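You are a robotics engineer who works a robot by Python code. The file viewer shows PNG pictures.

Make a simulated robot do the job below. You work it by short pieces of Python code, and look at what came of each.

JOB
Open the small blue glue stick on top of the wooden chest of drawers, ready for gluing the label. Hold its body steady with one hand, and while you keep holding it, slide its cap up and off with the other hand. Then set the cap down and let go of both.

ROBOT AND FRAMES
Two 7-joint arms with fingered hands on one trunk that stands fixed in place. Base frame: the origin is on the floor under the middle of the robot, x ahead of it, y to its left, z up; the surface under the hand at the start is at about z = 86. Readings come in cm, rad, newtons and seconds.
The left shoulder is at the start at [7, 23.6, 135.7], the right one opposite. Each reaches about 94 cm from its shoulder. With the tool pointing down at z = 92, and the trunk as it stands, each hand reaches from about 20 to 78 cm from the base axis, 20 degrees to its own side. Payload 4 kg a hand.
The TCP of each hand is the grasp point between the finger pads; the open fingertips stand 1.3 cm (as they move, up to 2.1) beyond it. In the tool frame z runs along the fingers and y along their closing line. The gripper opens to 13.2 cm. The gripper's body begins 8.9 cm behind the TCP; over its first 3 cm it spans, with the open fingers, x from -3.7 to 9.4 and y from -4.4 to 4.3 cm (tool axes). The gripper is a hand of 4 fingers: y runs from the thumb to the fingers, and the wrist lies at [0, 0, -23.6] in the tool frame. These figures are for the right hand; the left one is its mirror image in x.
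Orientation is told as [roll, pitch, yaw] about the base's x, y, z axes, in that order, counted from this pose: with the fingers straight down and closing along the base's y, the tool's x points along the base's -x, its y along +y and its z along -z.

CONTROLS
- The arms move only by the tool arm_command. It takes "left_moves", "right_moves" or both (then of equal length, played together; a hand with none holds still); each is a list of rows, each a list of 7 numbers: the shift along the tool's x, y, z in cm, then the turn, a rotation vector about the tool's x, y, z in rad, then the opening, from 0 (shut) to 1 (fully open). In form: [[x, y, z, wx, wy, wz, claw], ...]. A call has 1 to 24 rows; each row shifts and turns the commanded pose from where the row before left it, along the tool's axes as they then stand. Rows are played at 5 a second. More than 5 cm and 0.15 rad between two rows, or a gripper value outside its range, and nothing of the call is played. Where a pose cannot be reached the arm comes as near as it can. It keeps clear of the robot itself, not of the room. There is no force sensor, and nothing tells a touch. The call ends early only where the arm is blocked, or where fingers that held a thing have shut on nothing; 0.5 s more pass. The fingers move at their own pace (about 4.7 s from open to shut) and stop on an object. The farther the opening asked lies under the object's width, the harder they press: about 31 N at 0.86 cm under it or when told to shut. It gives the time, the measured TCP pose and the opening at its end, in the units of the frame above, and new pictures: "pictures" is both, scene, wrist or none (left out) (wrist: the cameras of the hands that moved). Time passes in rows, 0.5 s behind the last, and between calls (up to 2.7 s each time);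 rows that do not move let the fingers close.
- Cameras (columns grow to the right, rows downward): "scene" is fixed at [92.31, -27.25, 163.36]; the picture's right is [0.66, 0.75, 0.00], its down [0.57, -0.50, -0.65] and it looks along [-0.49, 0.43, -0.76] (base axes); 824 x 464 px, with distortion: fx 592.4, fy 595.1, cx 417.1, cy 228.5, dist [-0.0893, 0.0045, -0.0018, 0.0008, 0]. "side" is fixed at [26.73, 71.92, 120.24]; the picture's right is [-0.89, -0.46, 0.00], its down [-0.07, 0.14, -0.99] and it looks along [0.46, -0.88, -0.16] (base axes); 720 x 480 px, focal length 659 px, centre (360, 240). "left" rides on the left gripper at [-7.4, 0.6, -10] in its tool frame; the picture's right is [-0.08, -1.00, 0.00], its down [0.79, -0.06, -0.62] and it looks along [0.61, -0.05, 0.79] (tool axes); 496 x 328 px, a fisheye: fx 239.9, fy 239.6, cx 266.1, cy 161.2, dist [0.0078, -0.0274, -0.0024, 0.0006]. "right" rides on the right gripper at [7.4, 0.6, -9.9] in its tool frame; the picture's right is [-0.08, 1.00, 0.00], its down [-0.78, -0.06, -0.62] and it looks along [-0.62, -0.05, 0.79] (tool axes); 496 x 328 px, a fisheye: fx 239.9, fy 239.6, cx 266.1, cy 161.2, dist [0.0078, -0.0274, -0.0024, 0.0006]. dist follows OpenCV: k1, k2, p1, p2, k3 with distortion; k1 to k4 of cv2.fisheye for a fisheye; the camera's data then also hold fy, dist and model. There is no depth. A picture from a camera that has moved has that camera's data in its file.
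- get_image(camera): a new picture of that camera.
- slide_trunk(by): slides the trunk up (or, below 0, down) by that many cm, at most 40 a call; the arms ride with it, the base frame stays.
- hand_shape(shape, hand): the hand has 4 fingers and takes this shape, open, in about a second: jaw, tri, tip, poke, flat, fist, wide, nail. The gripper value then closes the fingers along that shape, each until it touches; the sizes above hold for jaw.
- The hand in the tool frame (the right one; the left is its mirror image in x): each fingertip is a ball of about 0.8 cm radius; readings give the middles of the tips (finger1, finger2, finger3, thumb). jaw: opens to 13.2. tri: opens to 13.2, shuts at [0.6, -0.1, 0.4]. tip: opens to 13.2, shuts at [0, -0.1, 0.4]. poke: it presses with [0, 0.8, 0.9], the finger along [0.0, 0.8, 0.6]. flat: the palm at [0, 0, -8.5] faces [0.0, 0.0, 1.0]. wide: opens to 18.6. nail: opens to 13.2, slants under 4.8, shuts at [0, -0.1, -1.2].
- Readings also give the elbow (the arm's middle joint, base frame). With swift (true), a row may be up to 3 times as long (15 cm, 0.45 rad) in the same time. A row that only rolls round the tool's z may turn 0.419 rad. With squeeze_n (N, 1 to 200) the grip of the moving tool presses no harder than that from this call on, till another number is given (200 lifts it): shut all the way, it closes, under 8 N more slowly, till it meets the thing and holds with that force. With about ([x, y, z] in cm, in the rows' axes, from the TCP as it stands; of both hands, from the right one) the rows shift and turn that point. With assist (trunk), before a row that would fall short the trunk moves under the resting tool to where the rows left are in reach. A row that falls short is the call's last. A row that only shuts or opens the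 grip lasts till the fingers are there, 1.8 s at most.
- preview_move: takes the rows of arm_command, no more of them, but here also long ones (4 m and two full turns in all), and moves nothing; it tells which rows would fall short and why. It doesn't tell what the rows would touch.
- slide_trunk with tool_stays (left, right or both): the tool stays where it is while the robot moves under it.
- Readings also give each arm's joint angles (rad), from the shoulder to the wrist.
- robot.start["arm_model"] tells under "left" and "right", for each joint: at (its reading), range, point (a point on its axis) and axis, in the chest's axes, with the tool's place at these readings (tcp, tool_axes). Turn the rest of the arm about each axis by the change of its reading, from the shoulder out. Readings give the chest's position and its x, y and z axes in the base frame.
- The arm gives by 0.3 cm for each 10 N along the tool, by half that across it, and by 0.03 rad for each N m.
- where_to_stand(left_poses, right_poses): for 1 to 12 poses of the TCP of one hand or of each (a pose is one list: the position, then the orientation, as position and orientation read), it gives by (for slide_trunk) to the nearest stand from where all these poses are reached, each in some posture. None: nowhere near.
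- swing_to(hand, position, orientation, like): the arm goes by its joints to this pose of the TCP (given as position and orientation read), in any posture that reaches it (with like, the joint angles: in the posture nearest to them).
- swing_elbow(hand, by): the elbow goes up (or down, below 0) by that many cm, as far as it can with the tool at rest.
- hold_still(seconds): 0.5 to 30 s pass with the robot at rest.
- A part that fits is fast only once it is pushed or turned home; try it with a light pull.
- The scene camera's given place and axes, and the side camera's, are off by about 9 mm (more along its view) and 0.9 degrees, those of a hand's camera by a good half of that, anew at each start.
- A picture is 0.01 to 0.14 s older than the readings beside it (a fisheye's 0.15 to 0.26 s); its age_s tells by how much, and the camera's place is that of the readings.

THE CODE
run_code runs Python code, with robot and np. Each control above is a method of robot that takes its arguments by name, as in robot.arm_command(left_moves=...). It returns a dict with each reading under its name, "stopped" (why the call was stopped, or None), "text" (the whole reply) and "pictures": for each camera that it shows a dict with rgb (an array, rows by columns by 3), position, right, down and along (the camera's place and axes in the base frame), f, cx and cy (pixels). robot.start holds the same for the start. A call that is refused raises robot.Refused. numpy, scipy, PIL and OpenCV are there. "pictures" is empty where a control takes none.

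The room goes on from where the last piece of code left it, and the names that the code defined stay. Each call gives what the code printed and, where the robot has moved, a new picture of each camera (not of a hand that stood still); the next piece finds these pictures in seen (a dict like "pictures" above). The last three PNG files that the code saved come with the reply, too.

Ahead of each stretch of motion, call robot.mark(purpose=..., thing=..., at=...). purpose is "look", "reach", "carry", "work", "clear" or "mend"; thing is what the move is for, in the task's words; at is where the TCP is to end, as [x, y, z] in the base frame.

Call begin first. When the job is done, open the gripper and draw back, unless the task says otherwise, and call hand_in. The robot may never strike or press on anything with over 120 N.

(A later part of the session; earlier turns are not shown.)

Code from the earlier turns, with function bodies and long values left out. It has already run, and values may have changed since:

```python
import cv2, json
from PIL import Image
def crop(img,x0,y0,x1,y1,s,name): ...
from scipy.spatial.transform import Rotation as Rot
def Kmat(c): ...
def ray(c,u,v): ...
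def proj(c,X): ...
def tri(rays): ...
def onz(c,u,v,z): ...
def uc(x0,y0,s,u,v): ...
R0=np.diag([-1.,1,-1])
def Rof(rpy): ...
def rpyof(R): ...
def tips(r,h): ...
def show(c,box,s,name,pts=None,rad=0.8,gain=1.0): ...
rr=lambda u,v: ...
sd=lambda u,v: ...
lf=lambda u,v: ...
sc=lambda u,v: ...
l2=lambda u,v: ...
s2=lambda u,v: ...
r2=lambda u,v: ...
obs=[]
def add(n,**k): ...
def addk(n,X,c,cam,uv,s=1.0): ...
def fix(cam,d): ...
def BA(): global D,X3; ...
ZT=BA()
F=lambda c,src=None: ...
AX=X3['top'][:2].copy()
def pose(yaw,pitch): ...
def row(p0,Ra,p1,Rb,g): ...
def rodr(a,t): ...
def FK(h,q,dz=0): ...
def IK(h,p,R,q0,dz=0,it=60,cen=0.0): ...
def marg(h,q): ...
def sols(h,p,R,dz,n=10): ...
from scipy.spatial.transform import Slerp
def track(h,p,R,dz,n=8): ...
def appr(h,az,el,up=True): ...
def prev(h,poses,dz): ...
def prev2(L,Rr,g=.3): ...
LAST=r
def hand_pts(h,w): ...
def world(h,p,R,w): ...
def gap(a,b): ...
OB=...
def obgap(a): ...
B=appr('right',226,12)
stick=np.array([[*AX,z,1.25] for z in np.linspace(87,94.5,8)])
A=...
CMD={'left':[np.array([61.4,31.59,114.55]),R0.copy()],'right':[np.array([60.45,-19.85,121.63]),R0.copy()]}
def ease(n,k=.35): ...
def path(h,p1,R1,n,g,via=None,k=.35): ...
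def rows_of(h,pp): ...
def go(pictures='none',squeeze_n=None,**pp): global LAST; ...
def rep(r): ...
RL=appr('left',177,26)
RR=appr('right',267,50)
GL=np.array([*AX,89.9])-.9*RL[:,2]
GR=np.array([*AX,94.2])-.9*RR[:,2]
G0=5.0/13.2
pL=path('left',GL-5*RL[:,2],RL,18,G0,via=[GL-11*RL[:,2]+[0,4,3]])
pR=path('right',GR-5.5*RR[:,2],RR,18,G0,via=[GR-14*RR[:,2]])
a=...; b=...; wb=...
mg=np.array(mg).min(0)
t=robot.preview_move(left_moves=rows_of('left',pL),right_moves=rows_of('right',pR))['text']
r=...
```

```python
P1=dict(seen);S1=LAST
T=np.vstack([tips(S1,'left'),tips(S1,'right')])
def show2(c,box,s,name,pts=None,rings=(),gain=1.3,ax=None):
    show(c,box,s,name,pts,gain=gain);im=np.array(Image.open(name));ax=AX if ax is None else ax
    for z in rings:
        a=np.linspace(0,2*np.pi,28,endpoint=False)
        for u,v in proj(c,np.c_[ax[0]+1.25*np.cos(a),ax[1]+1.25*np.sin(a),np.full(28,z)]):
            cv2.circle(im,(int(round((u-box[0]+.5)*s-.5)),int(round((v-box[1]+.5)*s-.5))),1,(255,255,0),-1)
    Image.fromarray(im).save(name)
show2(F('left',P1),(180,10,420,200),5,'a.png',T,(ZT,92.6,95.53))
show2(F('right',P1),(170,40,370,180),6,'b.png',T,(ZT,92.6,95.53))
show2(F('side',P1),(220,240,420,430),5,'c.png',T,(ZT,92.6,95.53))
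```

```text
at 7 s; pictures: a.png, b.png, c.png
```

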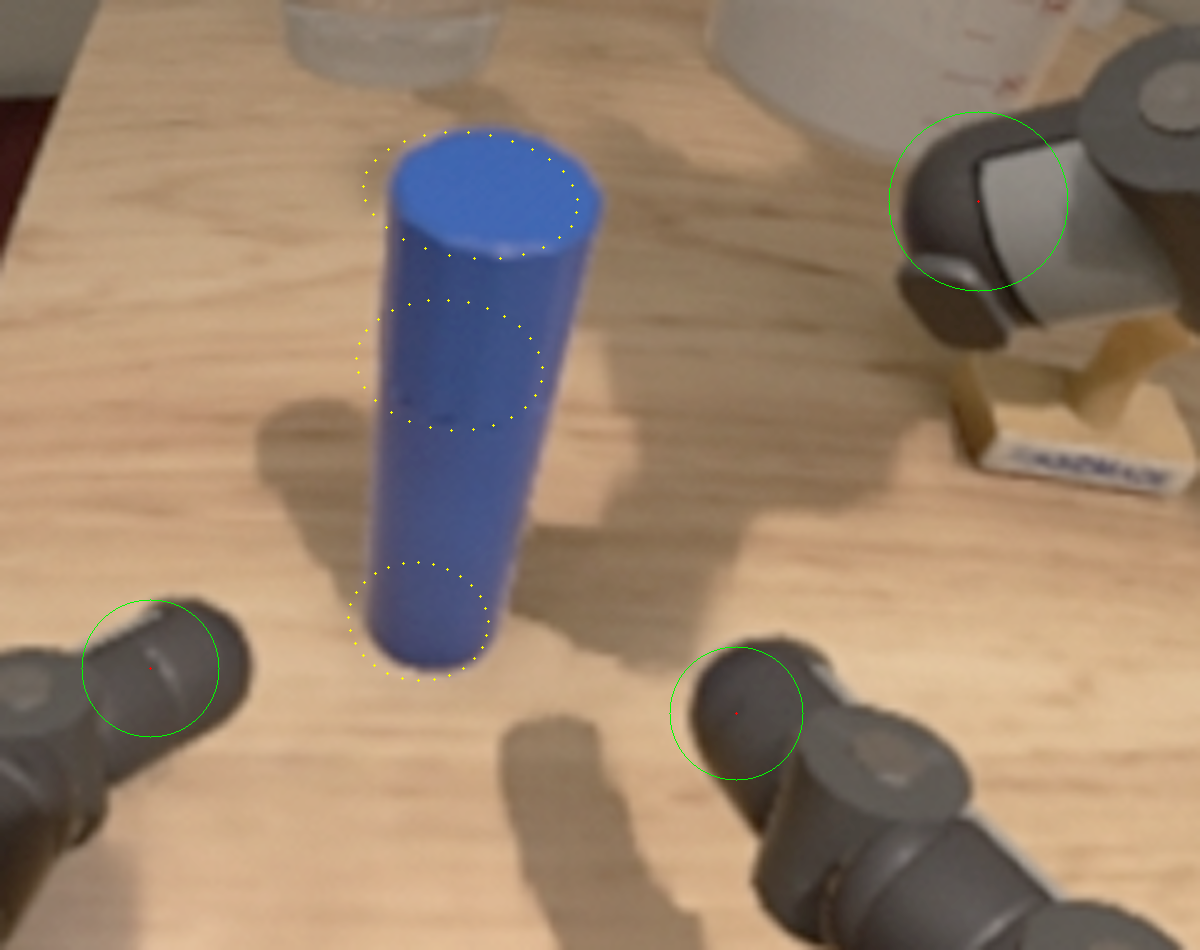

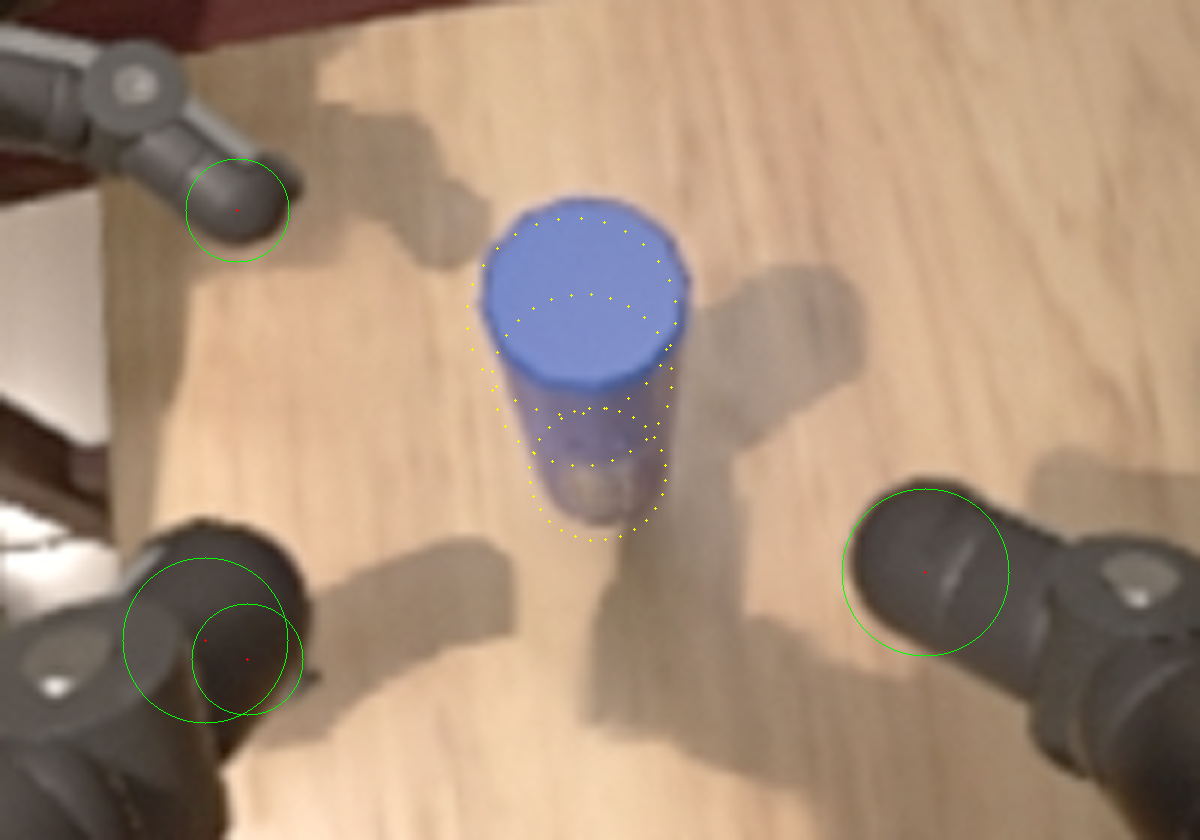

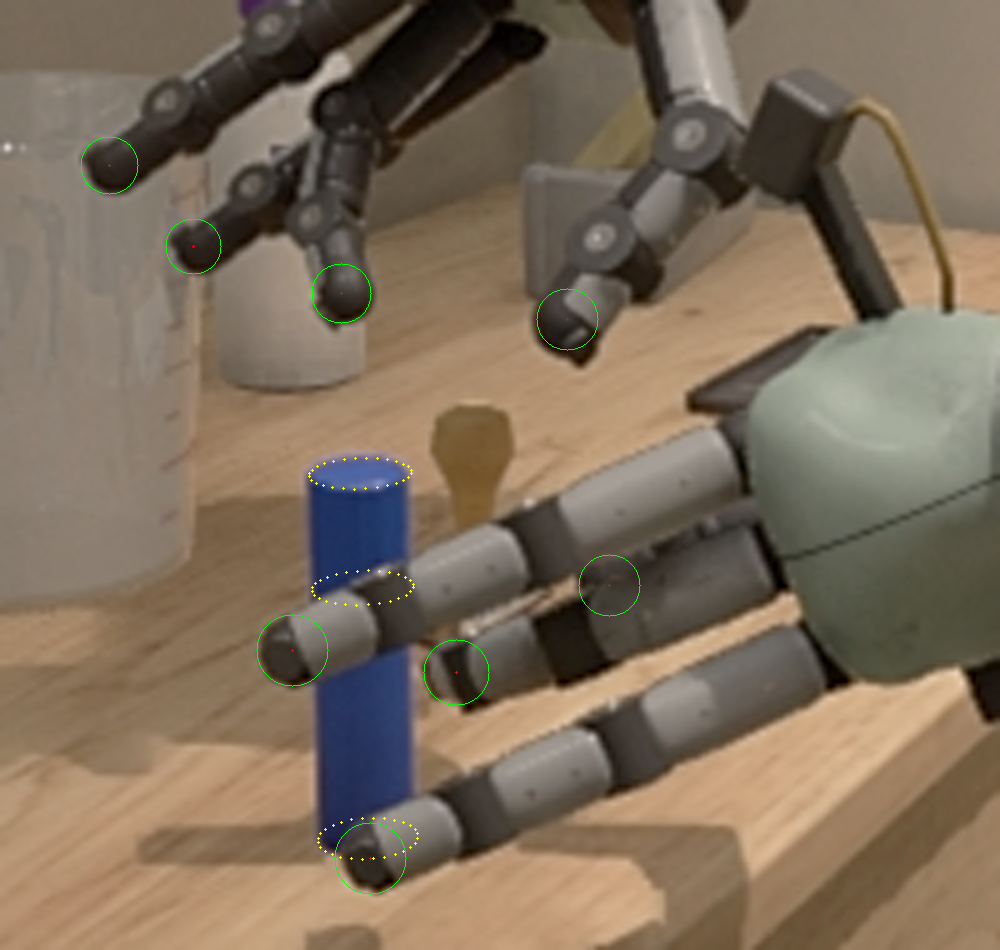

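```python
la=lambda u,v:uc(180,10,5,u,v); ra=lambda u,v:uc(170,40,6,u,v); sa=lambda u,v:uc(220,240,5,u,v)
obs+= [('top','left',P1['left'],la(495,187),.6),('bot','left',P1['left'],la(433,610),.8),('top','right',P1['right'],ra(585,290),.6),('bot','right',P1['right'],ra(603,461),.8)]
tl=tips(S1,'left');tr=tips(S1,'right')
for n,X,c,uv in (('l1',tl[1],'left',la(187,661)),('l3',tl[3],'left',la(756,708)),('r3',tr[3],'left',la(990,208)),
                 ('l1',tl[1],'right',ra(238,196)),('r1',tr[1],'right',ra(934,560)),('r3',tr[3],'right',ra(226,606))):
    addk(n+'b',X,c,P1[c],uv,1.4)
for n,X,uv in (('r0',tr[0],(111,165)),('r1',tr[1],(341,294)),('r2',tr[2],(195,246)),('r3',tr[3],(566,321)),('l0',tl[0],(294,650)),('l1',tl[1],(457,672)),('l2',tl[2],(372,857))):
    addk(n+'b',X,'side',P1['side'],sa(*uv),.9)
ZT=BA();print(X3['top'],X3['bot'],X3['stamp'],X3['cFL'])
AX=X3['top'][:2].copy();ZTOP=X3['top'][2]
show2(F('left',P1),(180,10,420,200),5,'a.png',T,(ZT,ZTOP-2.9,ZTOP))
show2(F('right',P1),(170,40,370,180),6,'b.png',T,(ZT,ZTOP-2.9,ZTOP))
```

```text
z 86.09620180848616 rms 0.580270411128124 sd top [0.05 0.04 0.06] sd z 0.07137024489615486
scene [ 0.11  0.54 -0.78] [0.44 0.27 0.61]
side [0.14 0.21 0.09] [-0.02  0.8   0.41]
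left [-0.43  0.12 -0.81] [-0.11  0.27 -0.39]
right [-0.09  0.8  -0.6 ] [-0.06  0.29  0.34]
[69.25  5.89 95.58] [69.26  5.89 86.09] [74.97 -9.3  92.33] [59.89 15.86 86.02]
at 7 s; pictures: a.png, b.png
```

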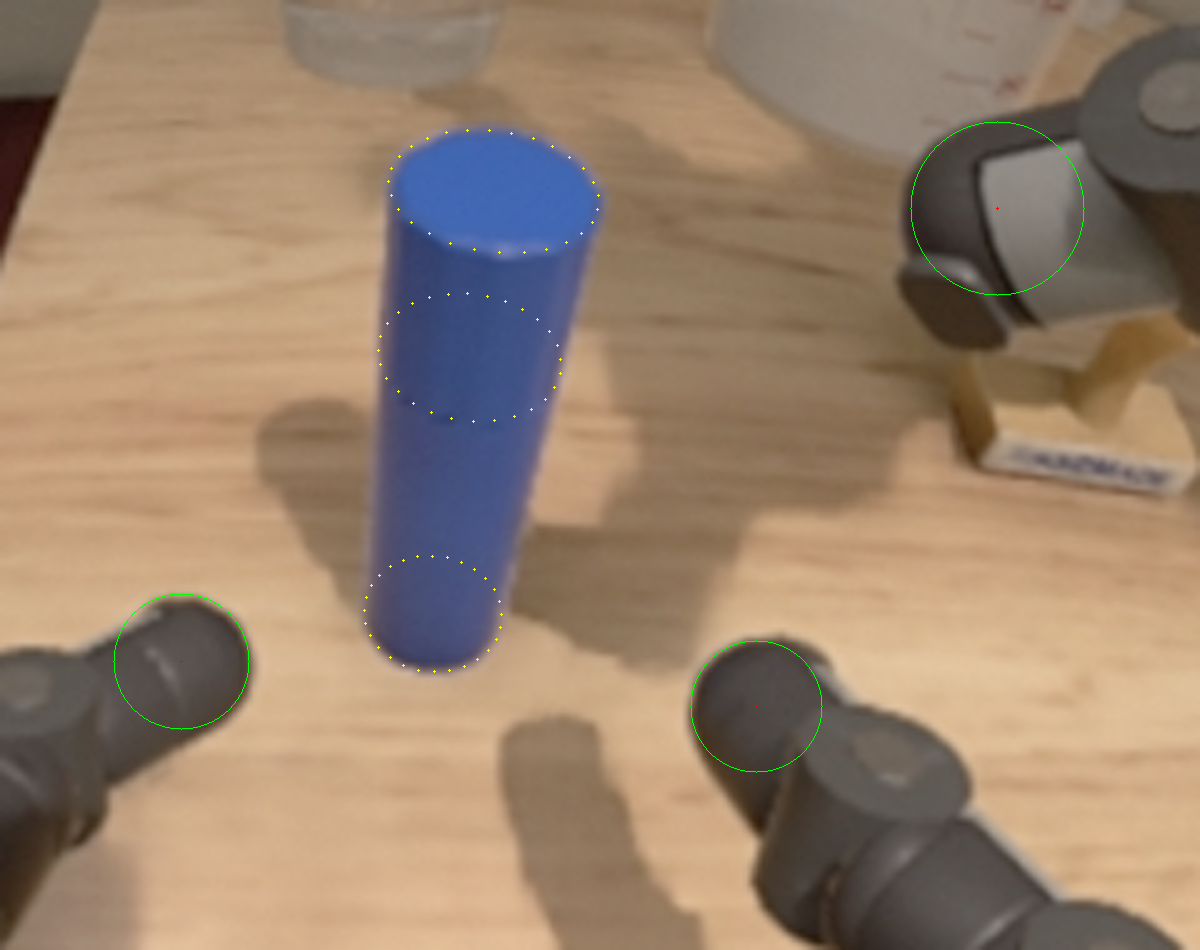

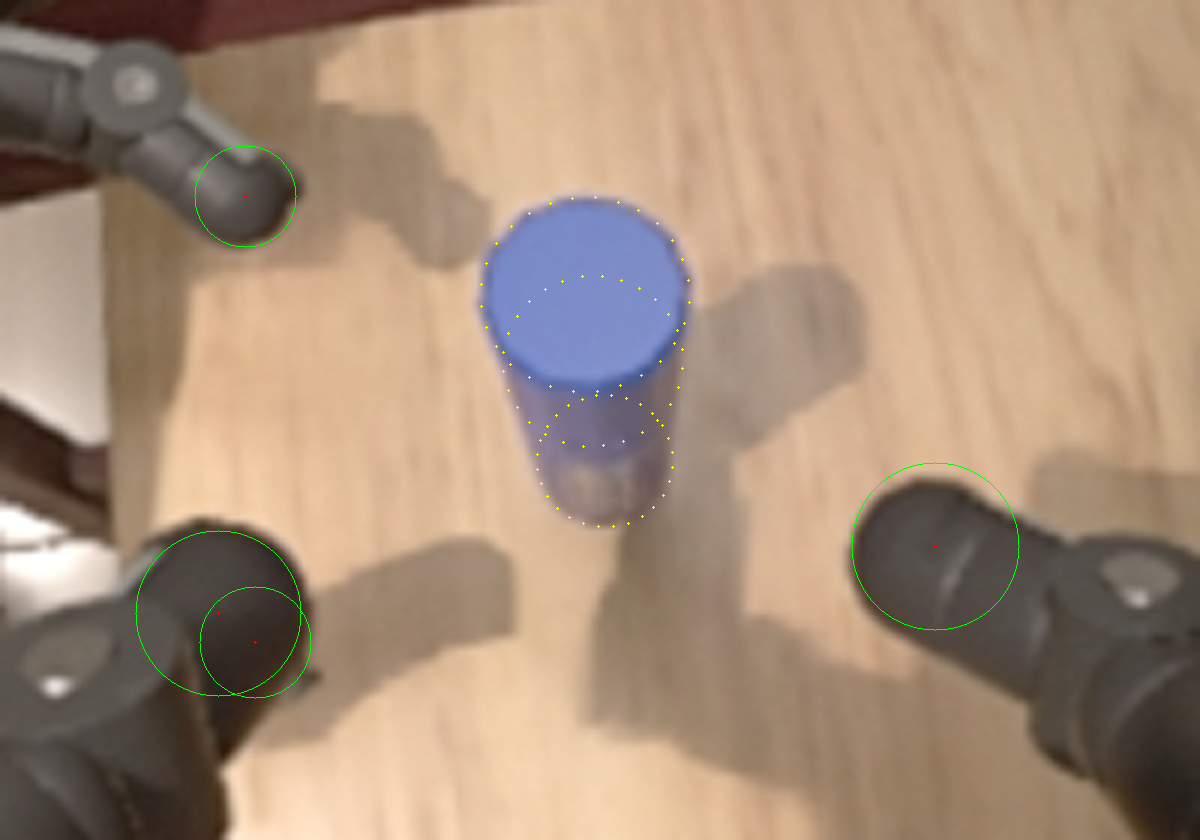

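```python
PIN=np.array([0,-.1,.45])
GL=np.array([*AX,89.85])-RL@PIN
robot.mark(purpose='reach',thing='body of the small blue glue stick',at=[round(float(v),1) for v in GL])
pL=path('left',GL+[.04,.02,-.05],None,6,4.0/13.2)
print(robot.preview_move(left_moves=rows_of('left',pL))['text'])
r=go(left=pL)
def look(names=('left','right','side'),rings=None,boxes={}):
    global PP
    PP={n:robot.get_image(camera=n)['pictures'][n] for n in names}
    T=np.vstack([tips(LAST,'left'),tips(LAST,'right')])
    B={'left':((150,0,390,210),4.5),'right':((170,30,370,210),5),'side':((220,240,440,430),5),'scene':((380,280,580,464),5),**boxes}
    for n,f in zip(names,'abc'): show2(F(n,PP),*B[n],f+'.png',T,(ZT,ZTOP-2.9,ZTOP) if rings is None else rings)
look()
print(tips(LAST,'left')[[1,3]].mean(0))
```

```text
every row is in reach
left fingertips at the last pose, as now bent (base frame): [[69.2, 16.2, 92.8], [69.3, 9.2, 89.9], [67.2, 16.3, 88.6], [68.9, 2.4, 90.0]]
t 8.4 stopped None chest [0.62, 0.03, 135.59]
left [68.63, 6.0, 90.27] err [-0.26 -0.03  0.27] deg [ 0.08 -0.    0.23] w 4.03 [-0.09, 2.78, 0.53] [0.04, -2.98, 0.43] [1.491, 0.143, -2.485, 1.518, -0.18, -1.107, -2.089]
right [68.92, 1.83, 99.11] err [-0.06  0.07  0.01] deg [-0.07 -0.08  0.05] w 5.0 [0.01, 3.27, 0.49] [-0.03, -3.52, 0.3] [1.344, 0.239, -1.457, 0.819, -1.052, 0.37, 2.213]
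[69.07  5.88 90.08]
at 8 s; pictures: scene, left, side, a.png, b.png, c.png
```

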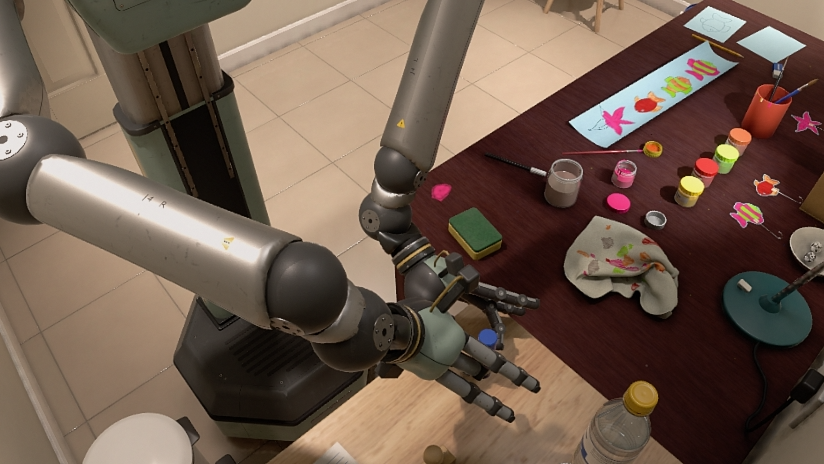

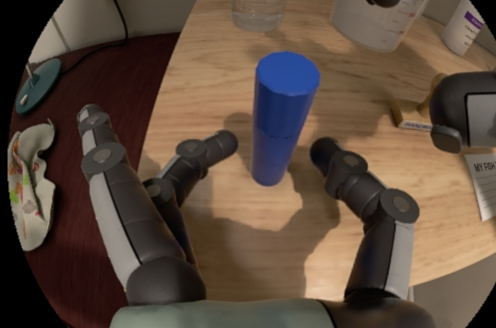

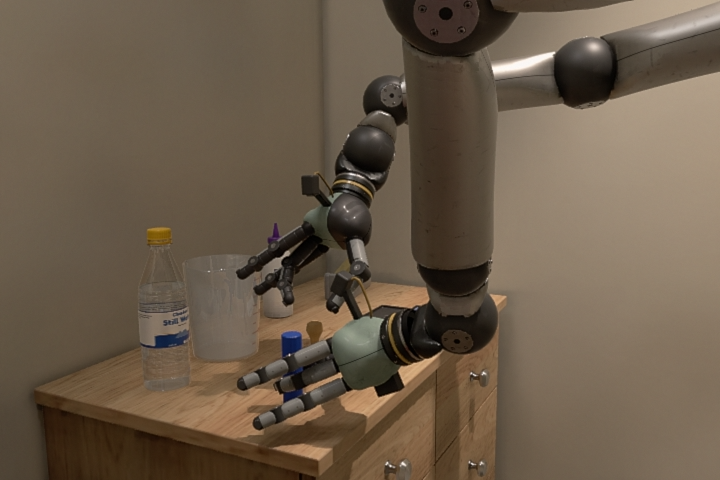

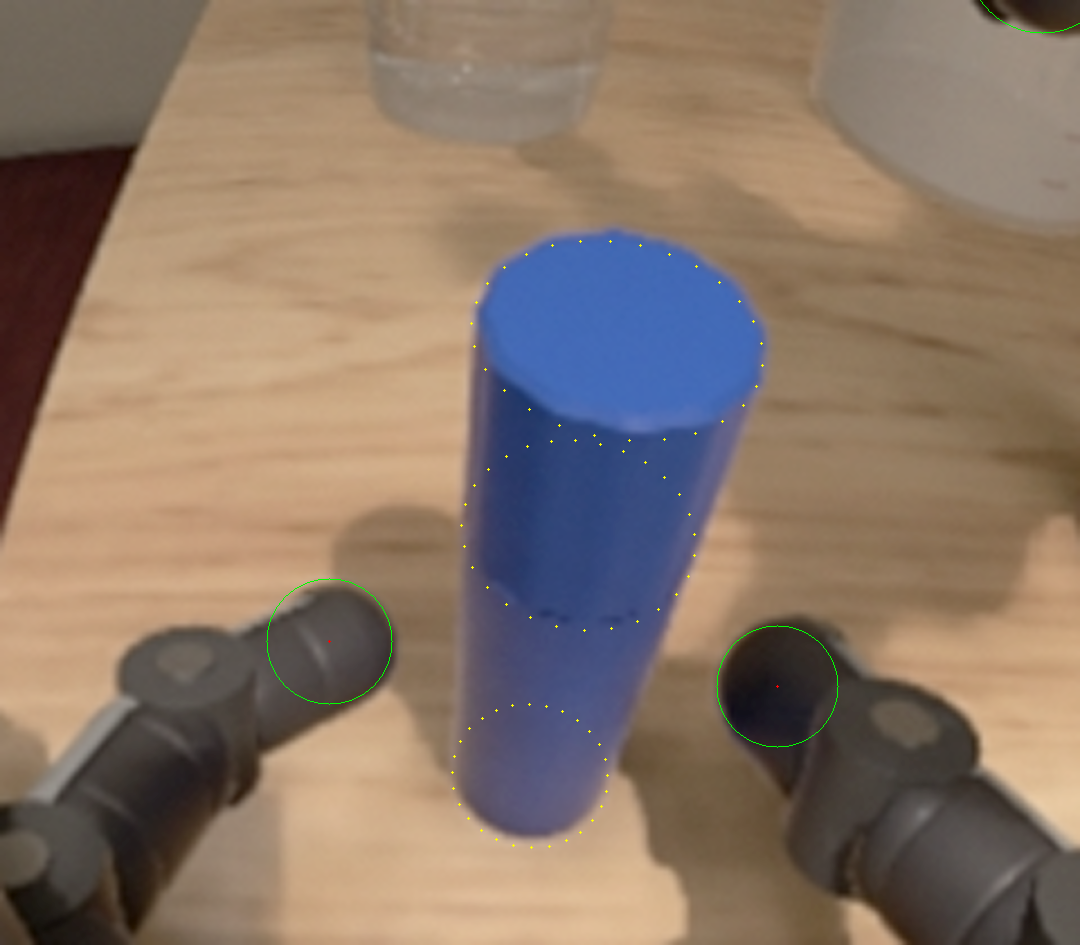

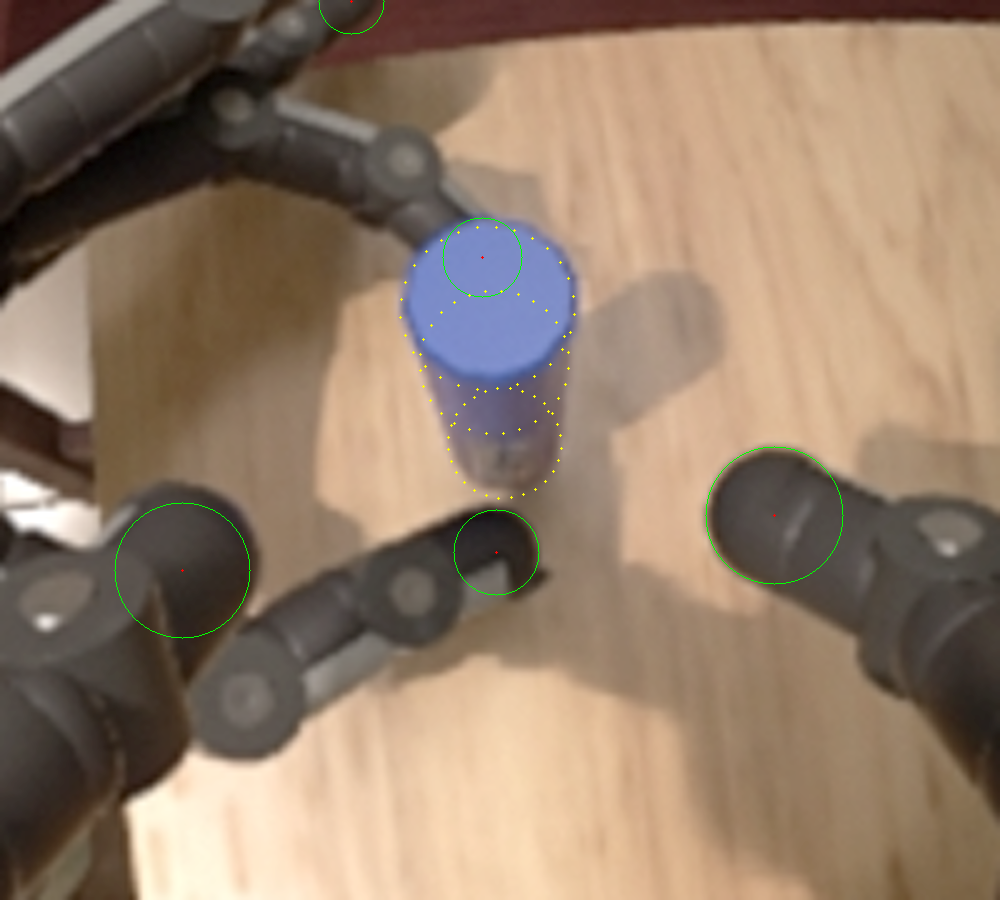

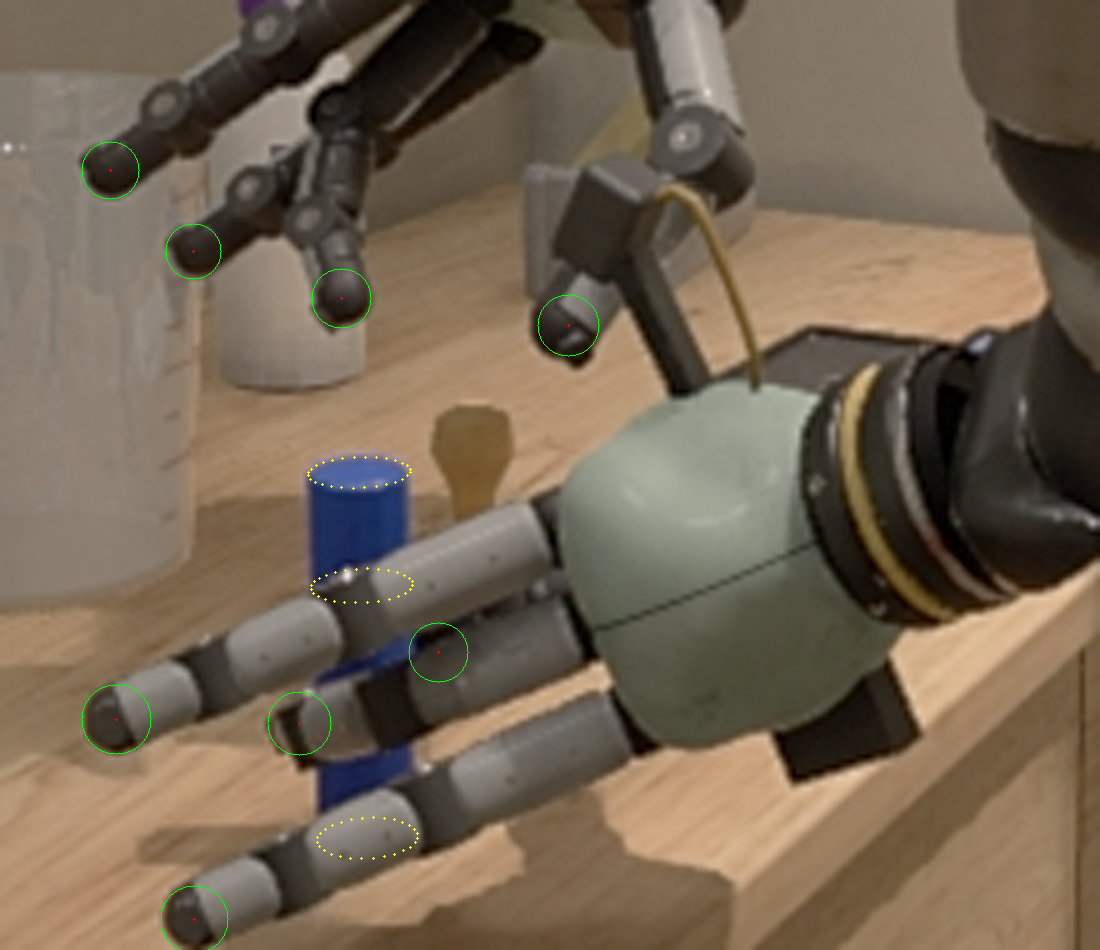

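```python
p=CMD['left'][0];
pL=[(p+[.12,0,-.04],RL,3.5/13.2),(p+[.2,0,-.07],RL,3.1/13.2),(p+[.2,0,-.07],RL,2.7/13.2),(p+[.2,0,-.07],RL,2.3/13.2),(p+[.2,0,-.07],RL,0.)]
r=go(left=pL,squeeze_n=25)
look()
print(tips(LAST,'left')[[1,3]])
```

```text
t 10.2 stopped None chest [0.63, 0.01, 135.57]
left [68.89, 5.91, 90.12] err [-0.2  -0.12  0.19] deg [ 0.08 -0.    0.23] w 2.31 [-0.03, 1.47, 0.26] [0.04, -1.91, 0.22] [1.468, 0.169, -2.457, 1.506, -0.131, -1.101, -2.169]
right [68.92, 1.83, 99.09] err [-0.06  0.07 -0.01] deg [-0.06  0.    0.12] w 5.0 [0.01, 3.27, 0.49] [-0.03, -3.52, 0.3] [1.344, 0.239, -1.457, 0.819, -1.052, 0.37, 2.213]
[[69.21  7.37 90.03]
 [68.98  3.99 89.99]]
at 10 s; pictures: scene, left, side, a.png, b.png, c.png
```

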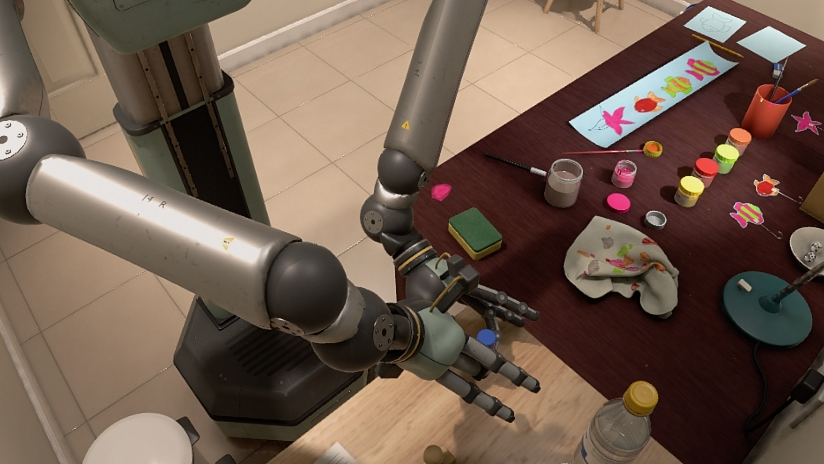

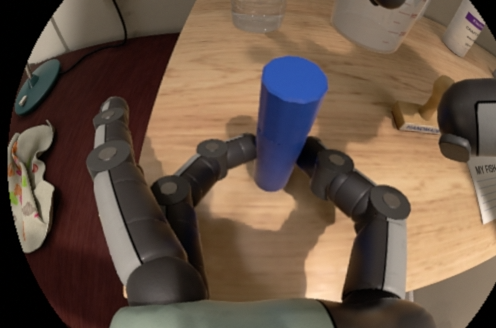

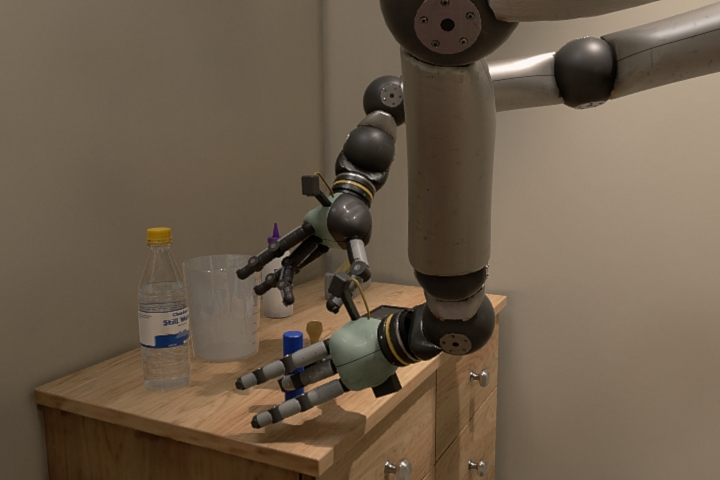

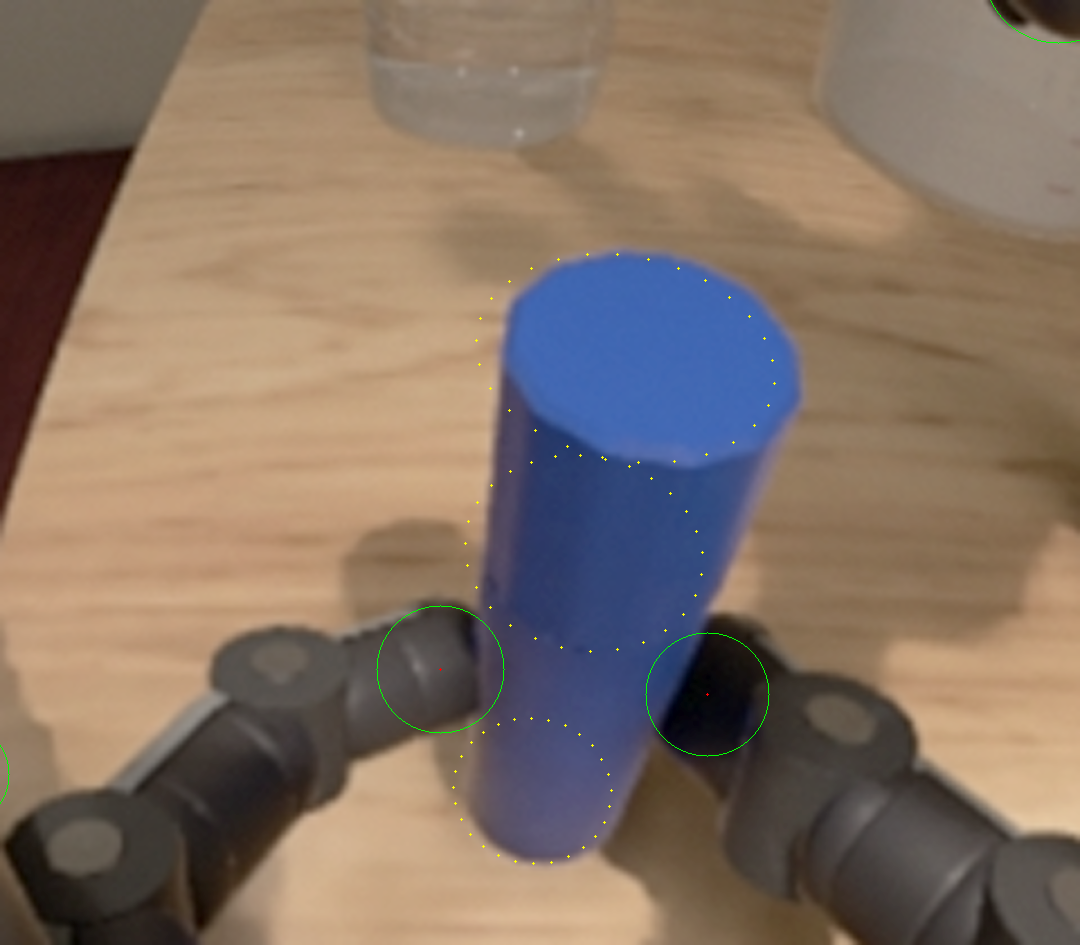

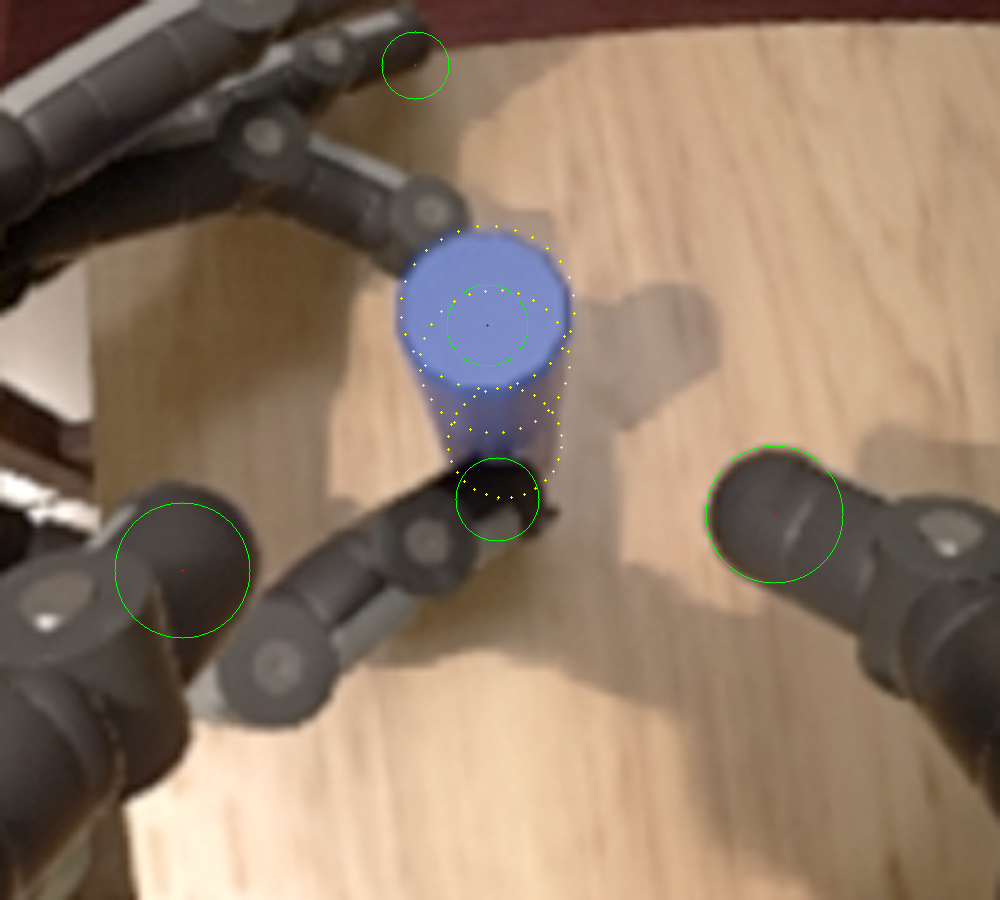

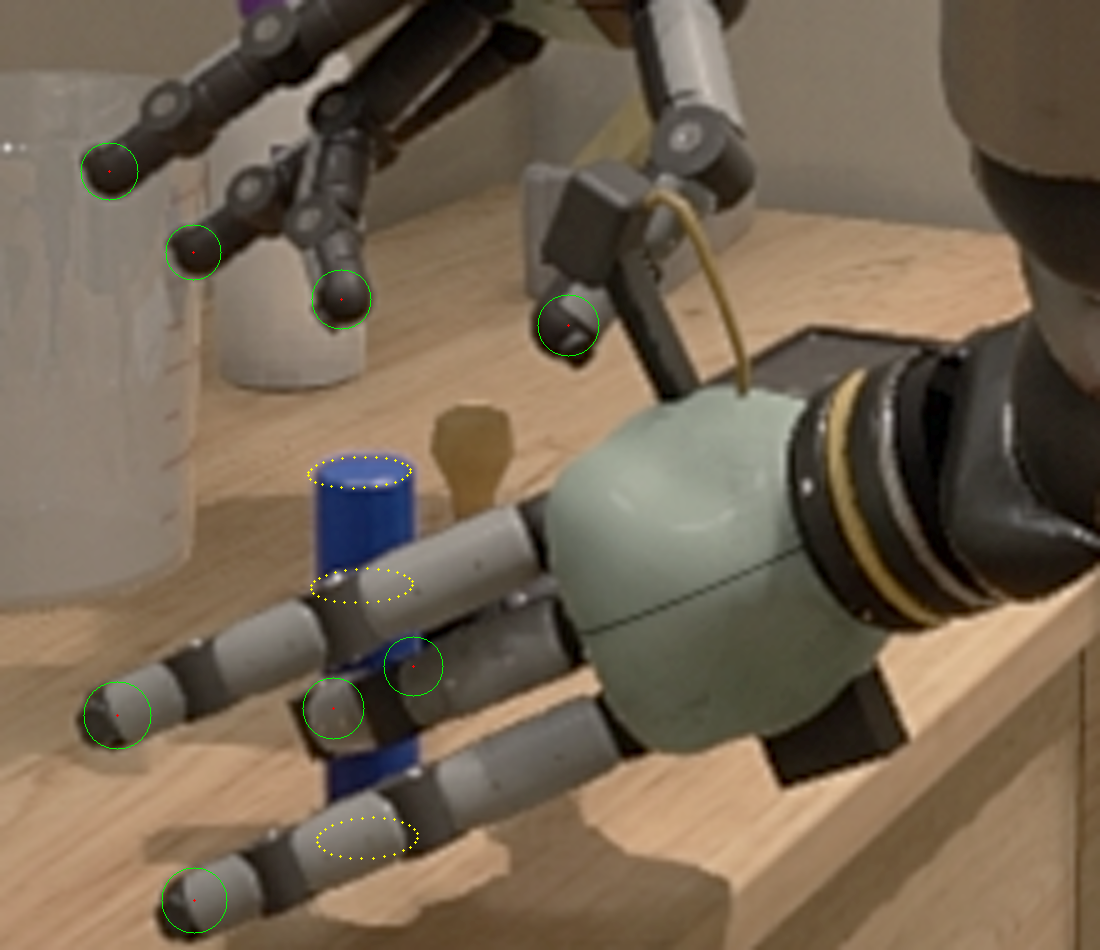

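```python
TOP,e=tri([ray(F('left',PP),*uc(150,0,4.5,652,348)),ray(F('right',PP),*uc(170,30,5,483,309)),ray(F('side',PP),*uc(220,240,5,365,469))]);print(TOP,e)
pr,Rr=np.array(LAST['right_position']),Rof(LAST['right_orientation'])
kn,e=tri([ray(F('right',PP),132,193),ray(F('side',PP),*uc(220,240,5,684,134))]);print('thumb knuckle',kn,e,Rr.T@(kn-pr))
PINR=np.array([0,-.18,.4])
GR=TOP-[0,0,1.35]-RR@PINR
wa=world('left',np.array(LAST['left_position']),RL,2.5)
for k,w in ((5.5,5),(4,4.7),(2,4.2),(0,4)): print(k,gap(wa,world('right',GR-k*RR[:,2],RR,w)))
for dz in (0,2,4,6): print('up',dz,gap(wa,world('right',GR+[0,0,dz],RR,2.5)),np.linalg.norm(kn-pr+GR+[0,0,dz]-PP['left']['position']))
print(GR,PP['left']['position'])
```

```text
[69.17  5.76 95.67] [0.05, 0.06, 0.04]
thumb knuckle [ 63.24  -0.04 103.49] [0.02, 0.02] [ 1.17 -5.58 -4.75]
5.5 (np.float64(3.0), array([ 62.91,   6.82, 101.96]))
4 (np.float64(2.5), array([59.69,  4.19, 96.56]))
2 (np.float64(2.2), array([59.69,  4.19, 96.56]))
0 (np.float64(1.9), array([59.69,  4.19, 96.56]))
up 0 (np.float64(2.3), array([59.69,  4.19, 96.56])) 3.875347385637893
up 2 (np.float64(1.8), array([ 62.91,   6.82, 101.96])) 3.2264591180301294
up 4 (np.float64(1.1), array([ 62.91,   6.82, 101.96])) 3.715071940254868
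up 6 (np.float64(0.7), array([ 62.91,   6.82, 101.96])) 5.019310769639431
[69.34  5.49 94.62] [ 63.2    6.81 101.17]
at 10 s; pictures: none, as the robot has not moved
```

```python
def hand_pts(h,w):
    out=[]
    def seg(a,b,r,n=5):
        for t in np.linspace(0,1,n): out.append([*(np.array(a)*(1-t)+np.array(b)*t),r])
    y=w/2+.85
    for s in (1,-1):
        seg([0,s*y,.45],[0,s*(y+1.55),-1.3],.95);seg([0,s*(y+1.55),-1.3],[0,s*(y*.5+3.9),-4.75],1.25);seg([0,s*(y*.5+3.9),-4.75],[0,s*3,-9],1.2)
    for x in (2.3,-2.3): seg([x,10.1,-1.05],[x,3,-9],1.05,10)
    for x in (-1.8,0,1.8):
        for yy in (-2.2,0,2.2): seg([x,yy,-11],[x,yy,-16],2.2,3)
    seg([-4,0,-11],[-4,0,-14],1.3,3)
    seg([0,0,-19],[0,0,-26],4.5,3); out.append([7.9,.6,-10.7,1.9]); seg([4,.6,-11],[7,.6,-11],1,3); seg([4,.6,-13],[8,.6,-13],.6,4)
    o=np.array(out)
    if h=='left': o[:,0]*=-1
    return o
wa=world('left',np.array(LAST['left_position']),RL,2.5)
for az,el in ((267,50),(272,47),(276,50),(276,46),(280,48)):
    B=appr('right',az,el);g=TOP-[0,0,1.35]-B@PINR
    pp=[(g,B,.3),(g+[0,0,4.5],B,.3)]
    q,e=IK('right',g,B,LAST['right_joint angles'],cen=.15)
    print(az,el,gap(wa,world('right',g,B,4))[0],[float(gap(wa,world('right',g+[0,0,dz],B,2.5))[0]) for dz in (0,2,4,5)],min(obgap(world('right',g,B,4)).values()),q,robot.preview_move(right_moves=rows_of('right',pp))['text'].split('\n')[0])
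```

```text
267 50 1.2 [1.6, 1.5, 0.7, 0.5] 5.0 [ 1.32  0.01 -1.61  0.47 -0.96  0.53  2.16] every row is in reach
272 47 1.5 [2.0, 2.1, 1.2, 0.9] 5.0 [ 1.35 -0.03 -1.91  0.4  -0.75  0.84  2.3 ] every row is in reach
276 50 1.6 [2.1, 2.2, 1.3, 1.0] 5.1 [ 1.38 -0.09 -2.14  0.35 -0.59  0.99  2.45] every row is in reach
276 46 1.6 [2.1, 2.4, 1.5, 1.1] 5.1 [ 1.35 -0.07 -2.12  0.34 -0.53  1.03  2.46] every row is in reach
280 48 1.5 [2.0, 2.6, 1.7, 1.3] 4.9 [ 1.33 -0.12 -2.33  0.24 -0.26  1.17  2.7 ] every row is in reach
at 10 s; pictures: scene, side
```

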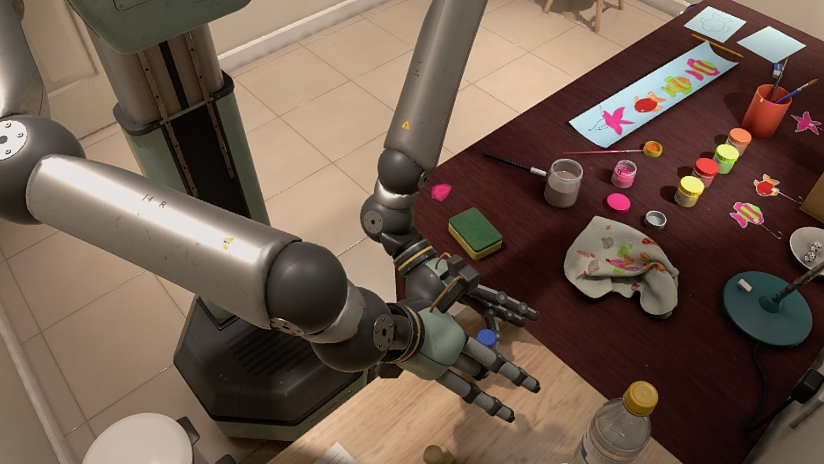

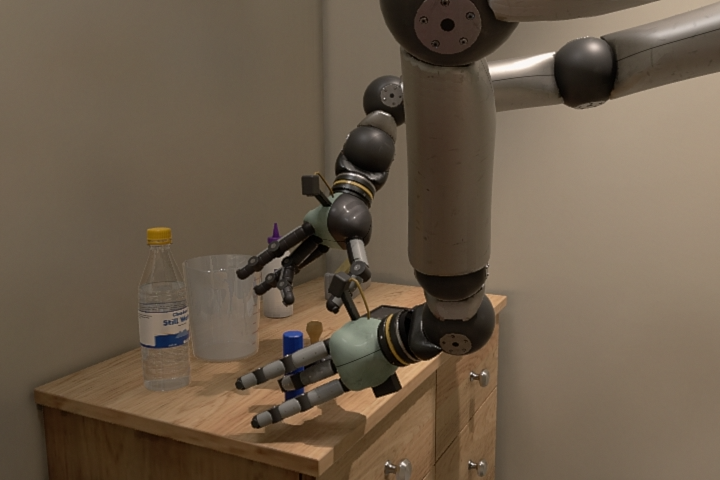

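```python
RR=appr('right',273,50);TGT=TOP-[0,0,1.2];GR=TGT-RR@PINR
robot.mark(purpose='reach',thing='cap of the glue stick',at=[round(float(v),1) for v in GR])
pR=path('right',GR+[.05,0,-.03],RR,7,4.0/13.2)
t=robot.preview_move(right_moves=rows_of('right',pR))['text'];print(t)
if 'every row' in t:
    r=go(right=pR)
    AX0=AX.copy();AX=TOP[:2].copy();ZTOP=TOP[2]
    look(boxes={'left':((170,0,450,230),4),'right':((170,80,380,260),5)})
    print(tips(LAST,'right')[[1,3]],tips(LAST,'right')[[1,3]].mean(0),TGT)
```

```text
every row is in reach
right fingertips at the last pose, as now bent (base frame): [[79.5, 7.0, 97.1], [72.6, 6.0, 94.4], [79.7, 3.5, 94.2], [65.8, 5.5, 94.5]]
t 12.7 stopped None chest [0.63, 0.06, 135.57]
left [68.97, 6.05, 90.12] err [-0.12  0.02  0.19] deg [0.   0.06 0.19] w 2.31 [-0.03, 1.47, 0.26] [0.04, -1.91, 0.22] [1.468, 0.169, -2.459, 1.504, -0.131, -1.1, -2.169]
right [69.41, 5.41, 94.8] err [-0.01 -0.1   0.06] deg [-0.06 -0.05 -0.3 ] w 4.17 [-0.02, 2.83, 0.49] [0.01, -3.09, 0.37] [1.361, -0.075, -1.841, 0.332, -0.915, 0.782, 2.161]
[[72.22  5.84 94.41]
 [66.31  5.51 94.52]] [69.27  5.68 94.47] [69.17  5.76 94.47]
at 13 s; pictures: scene, right, side, a.png, b.png, c.png
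```

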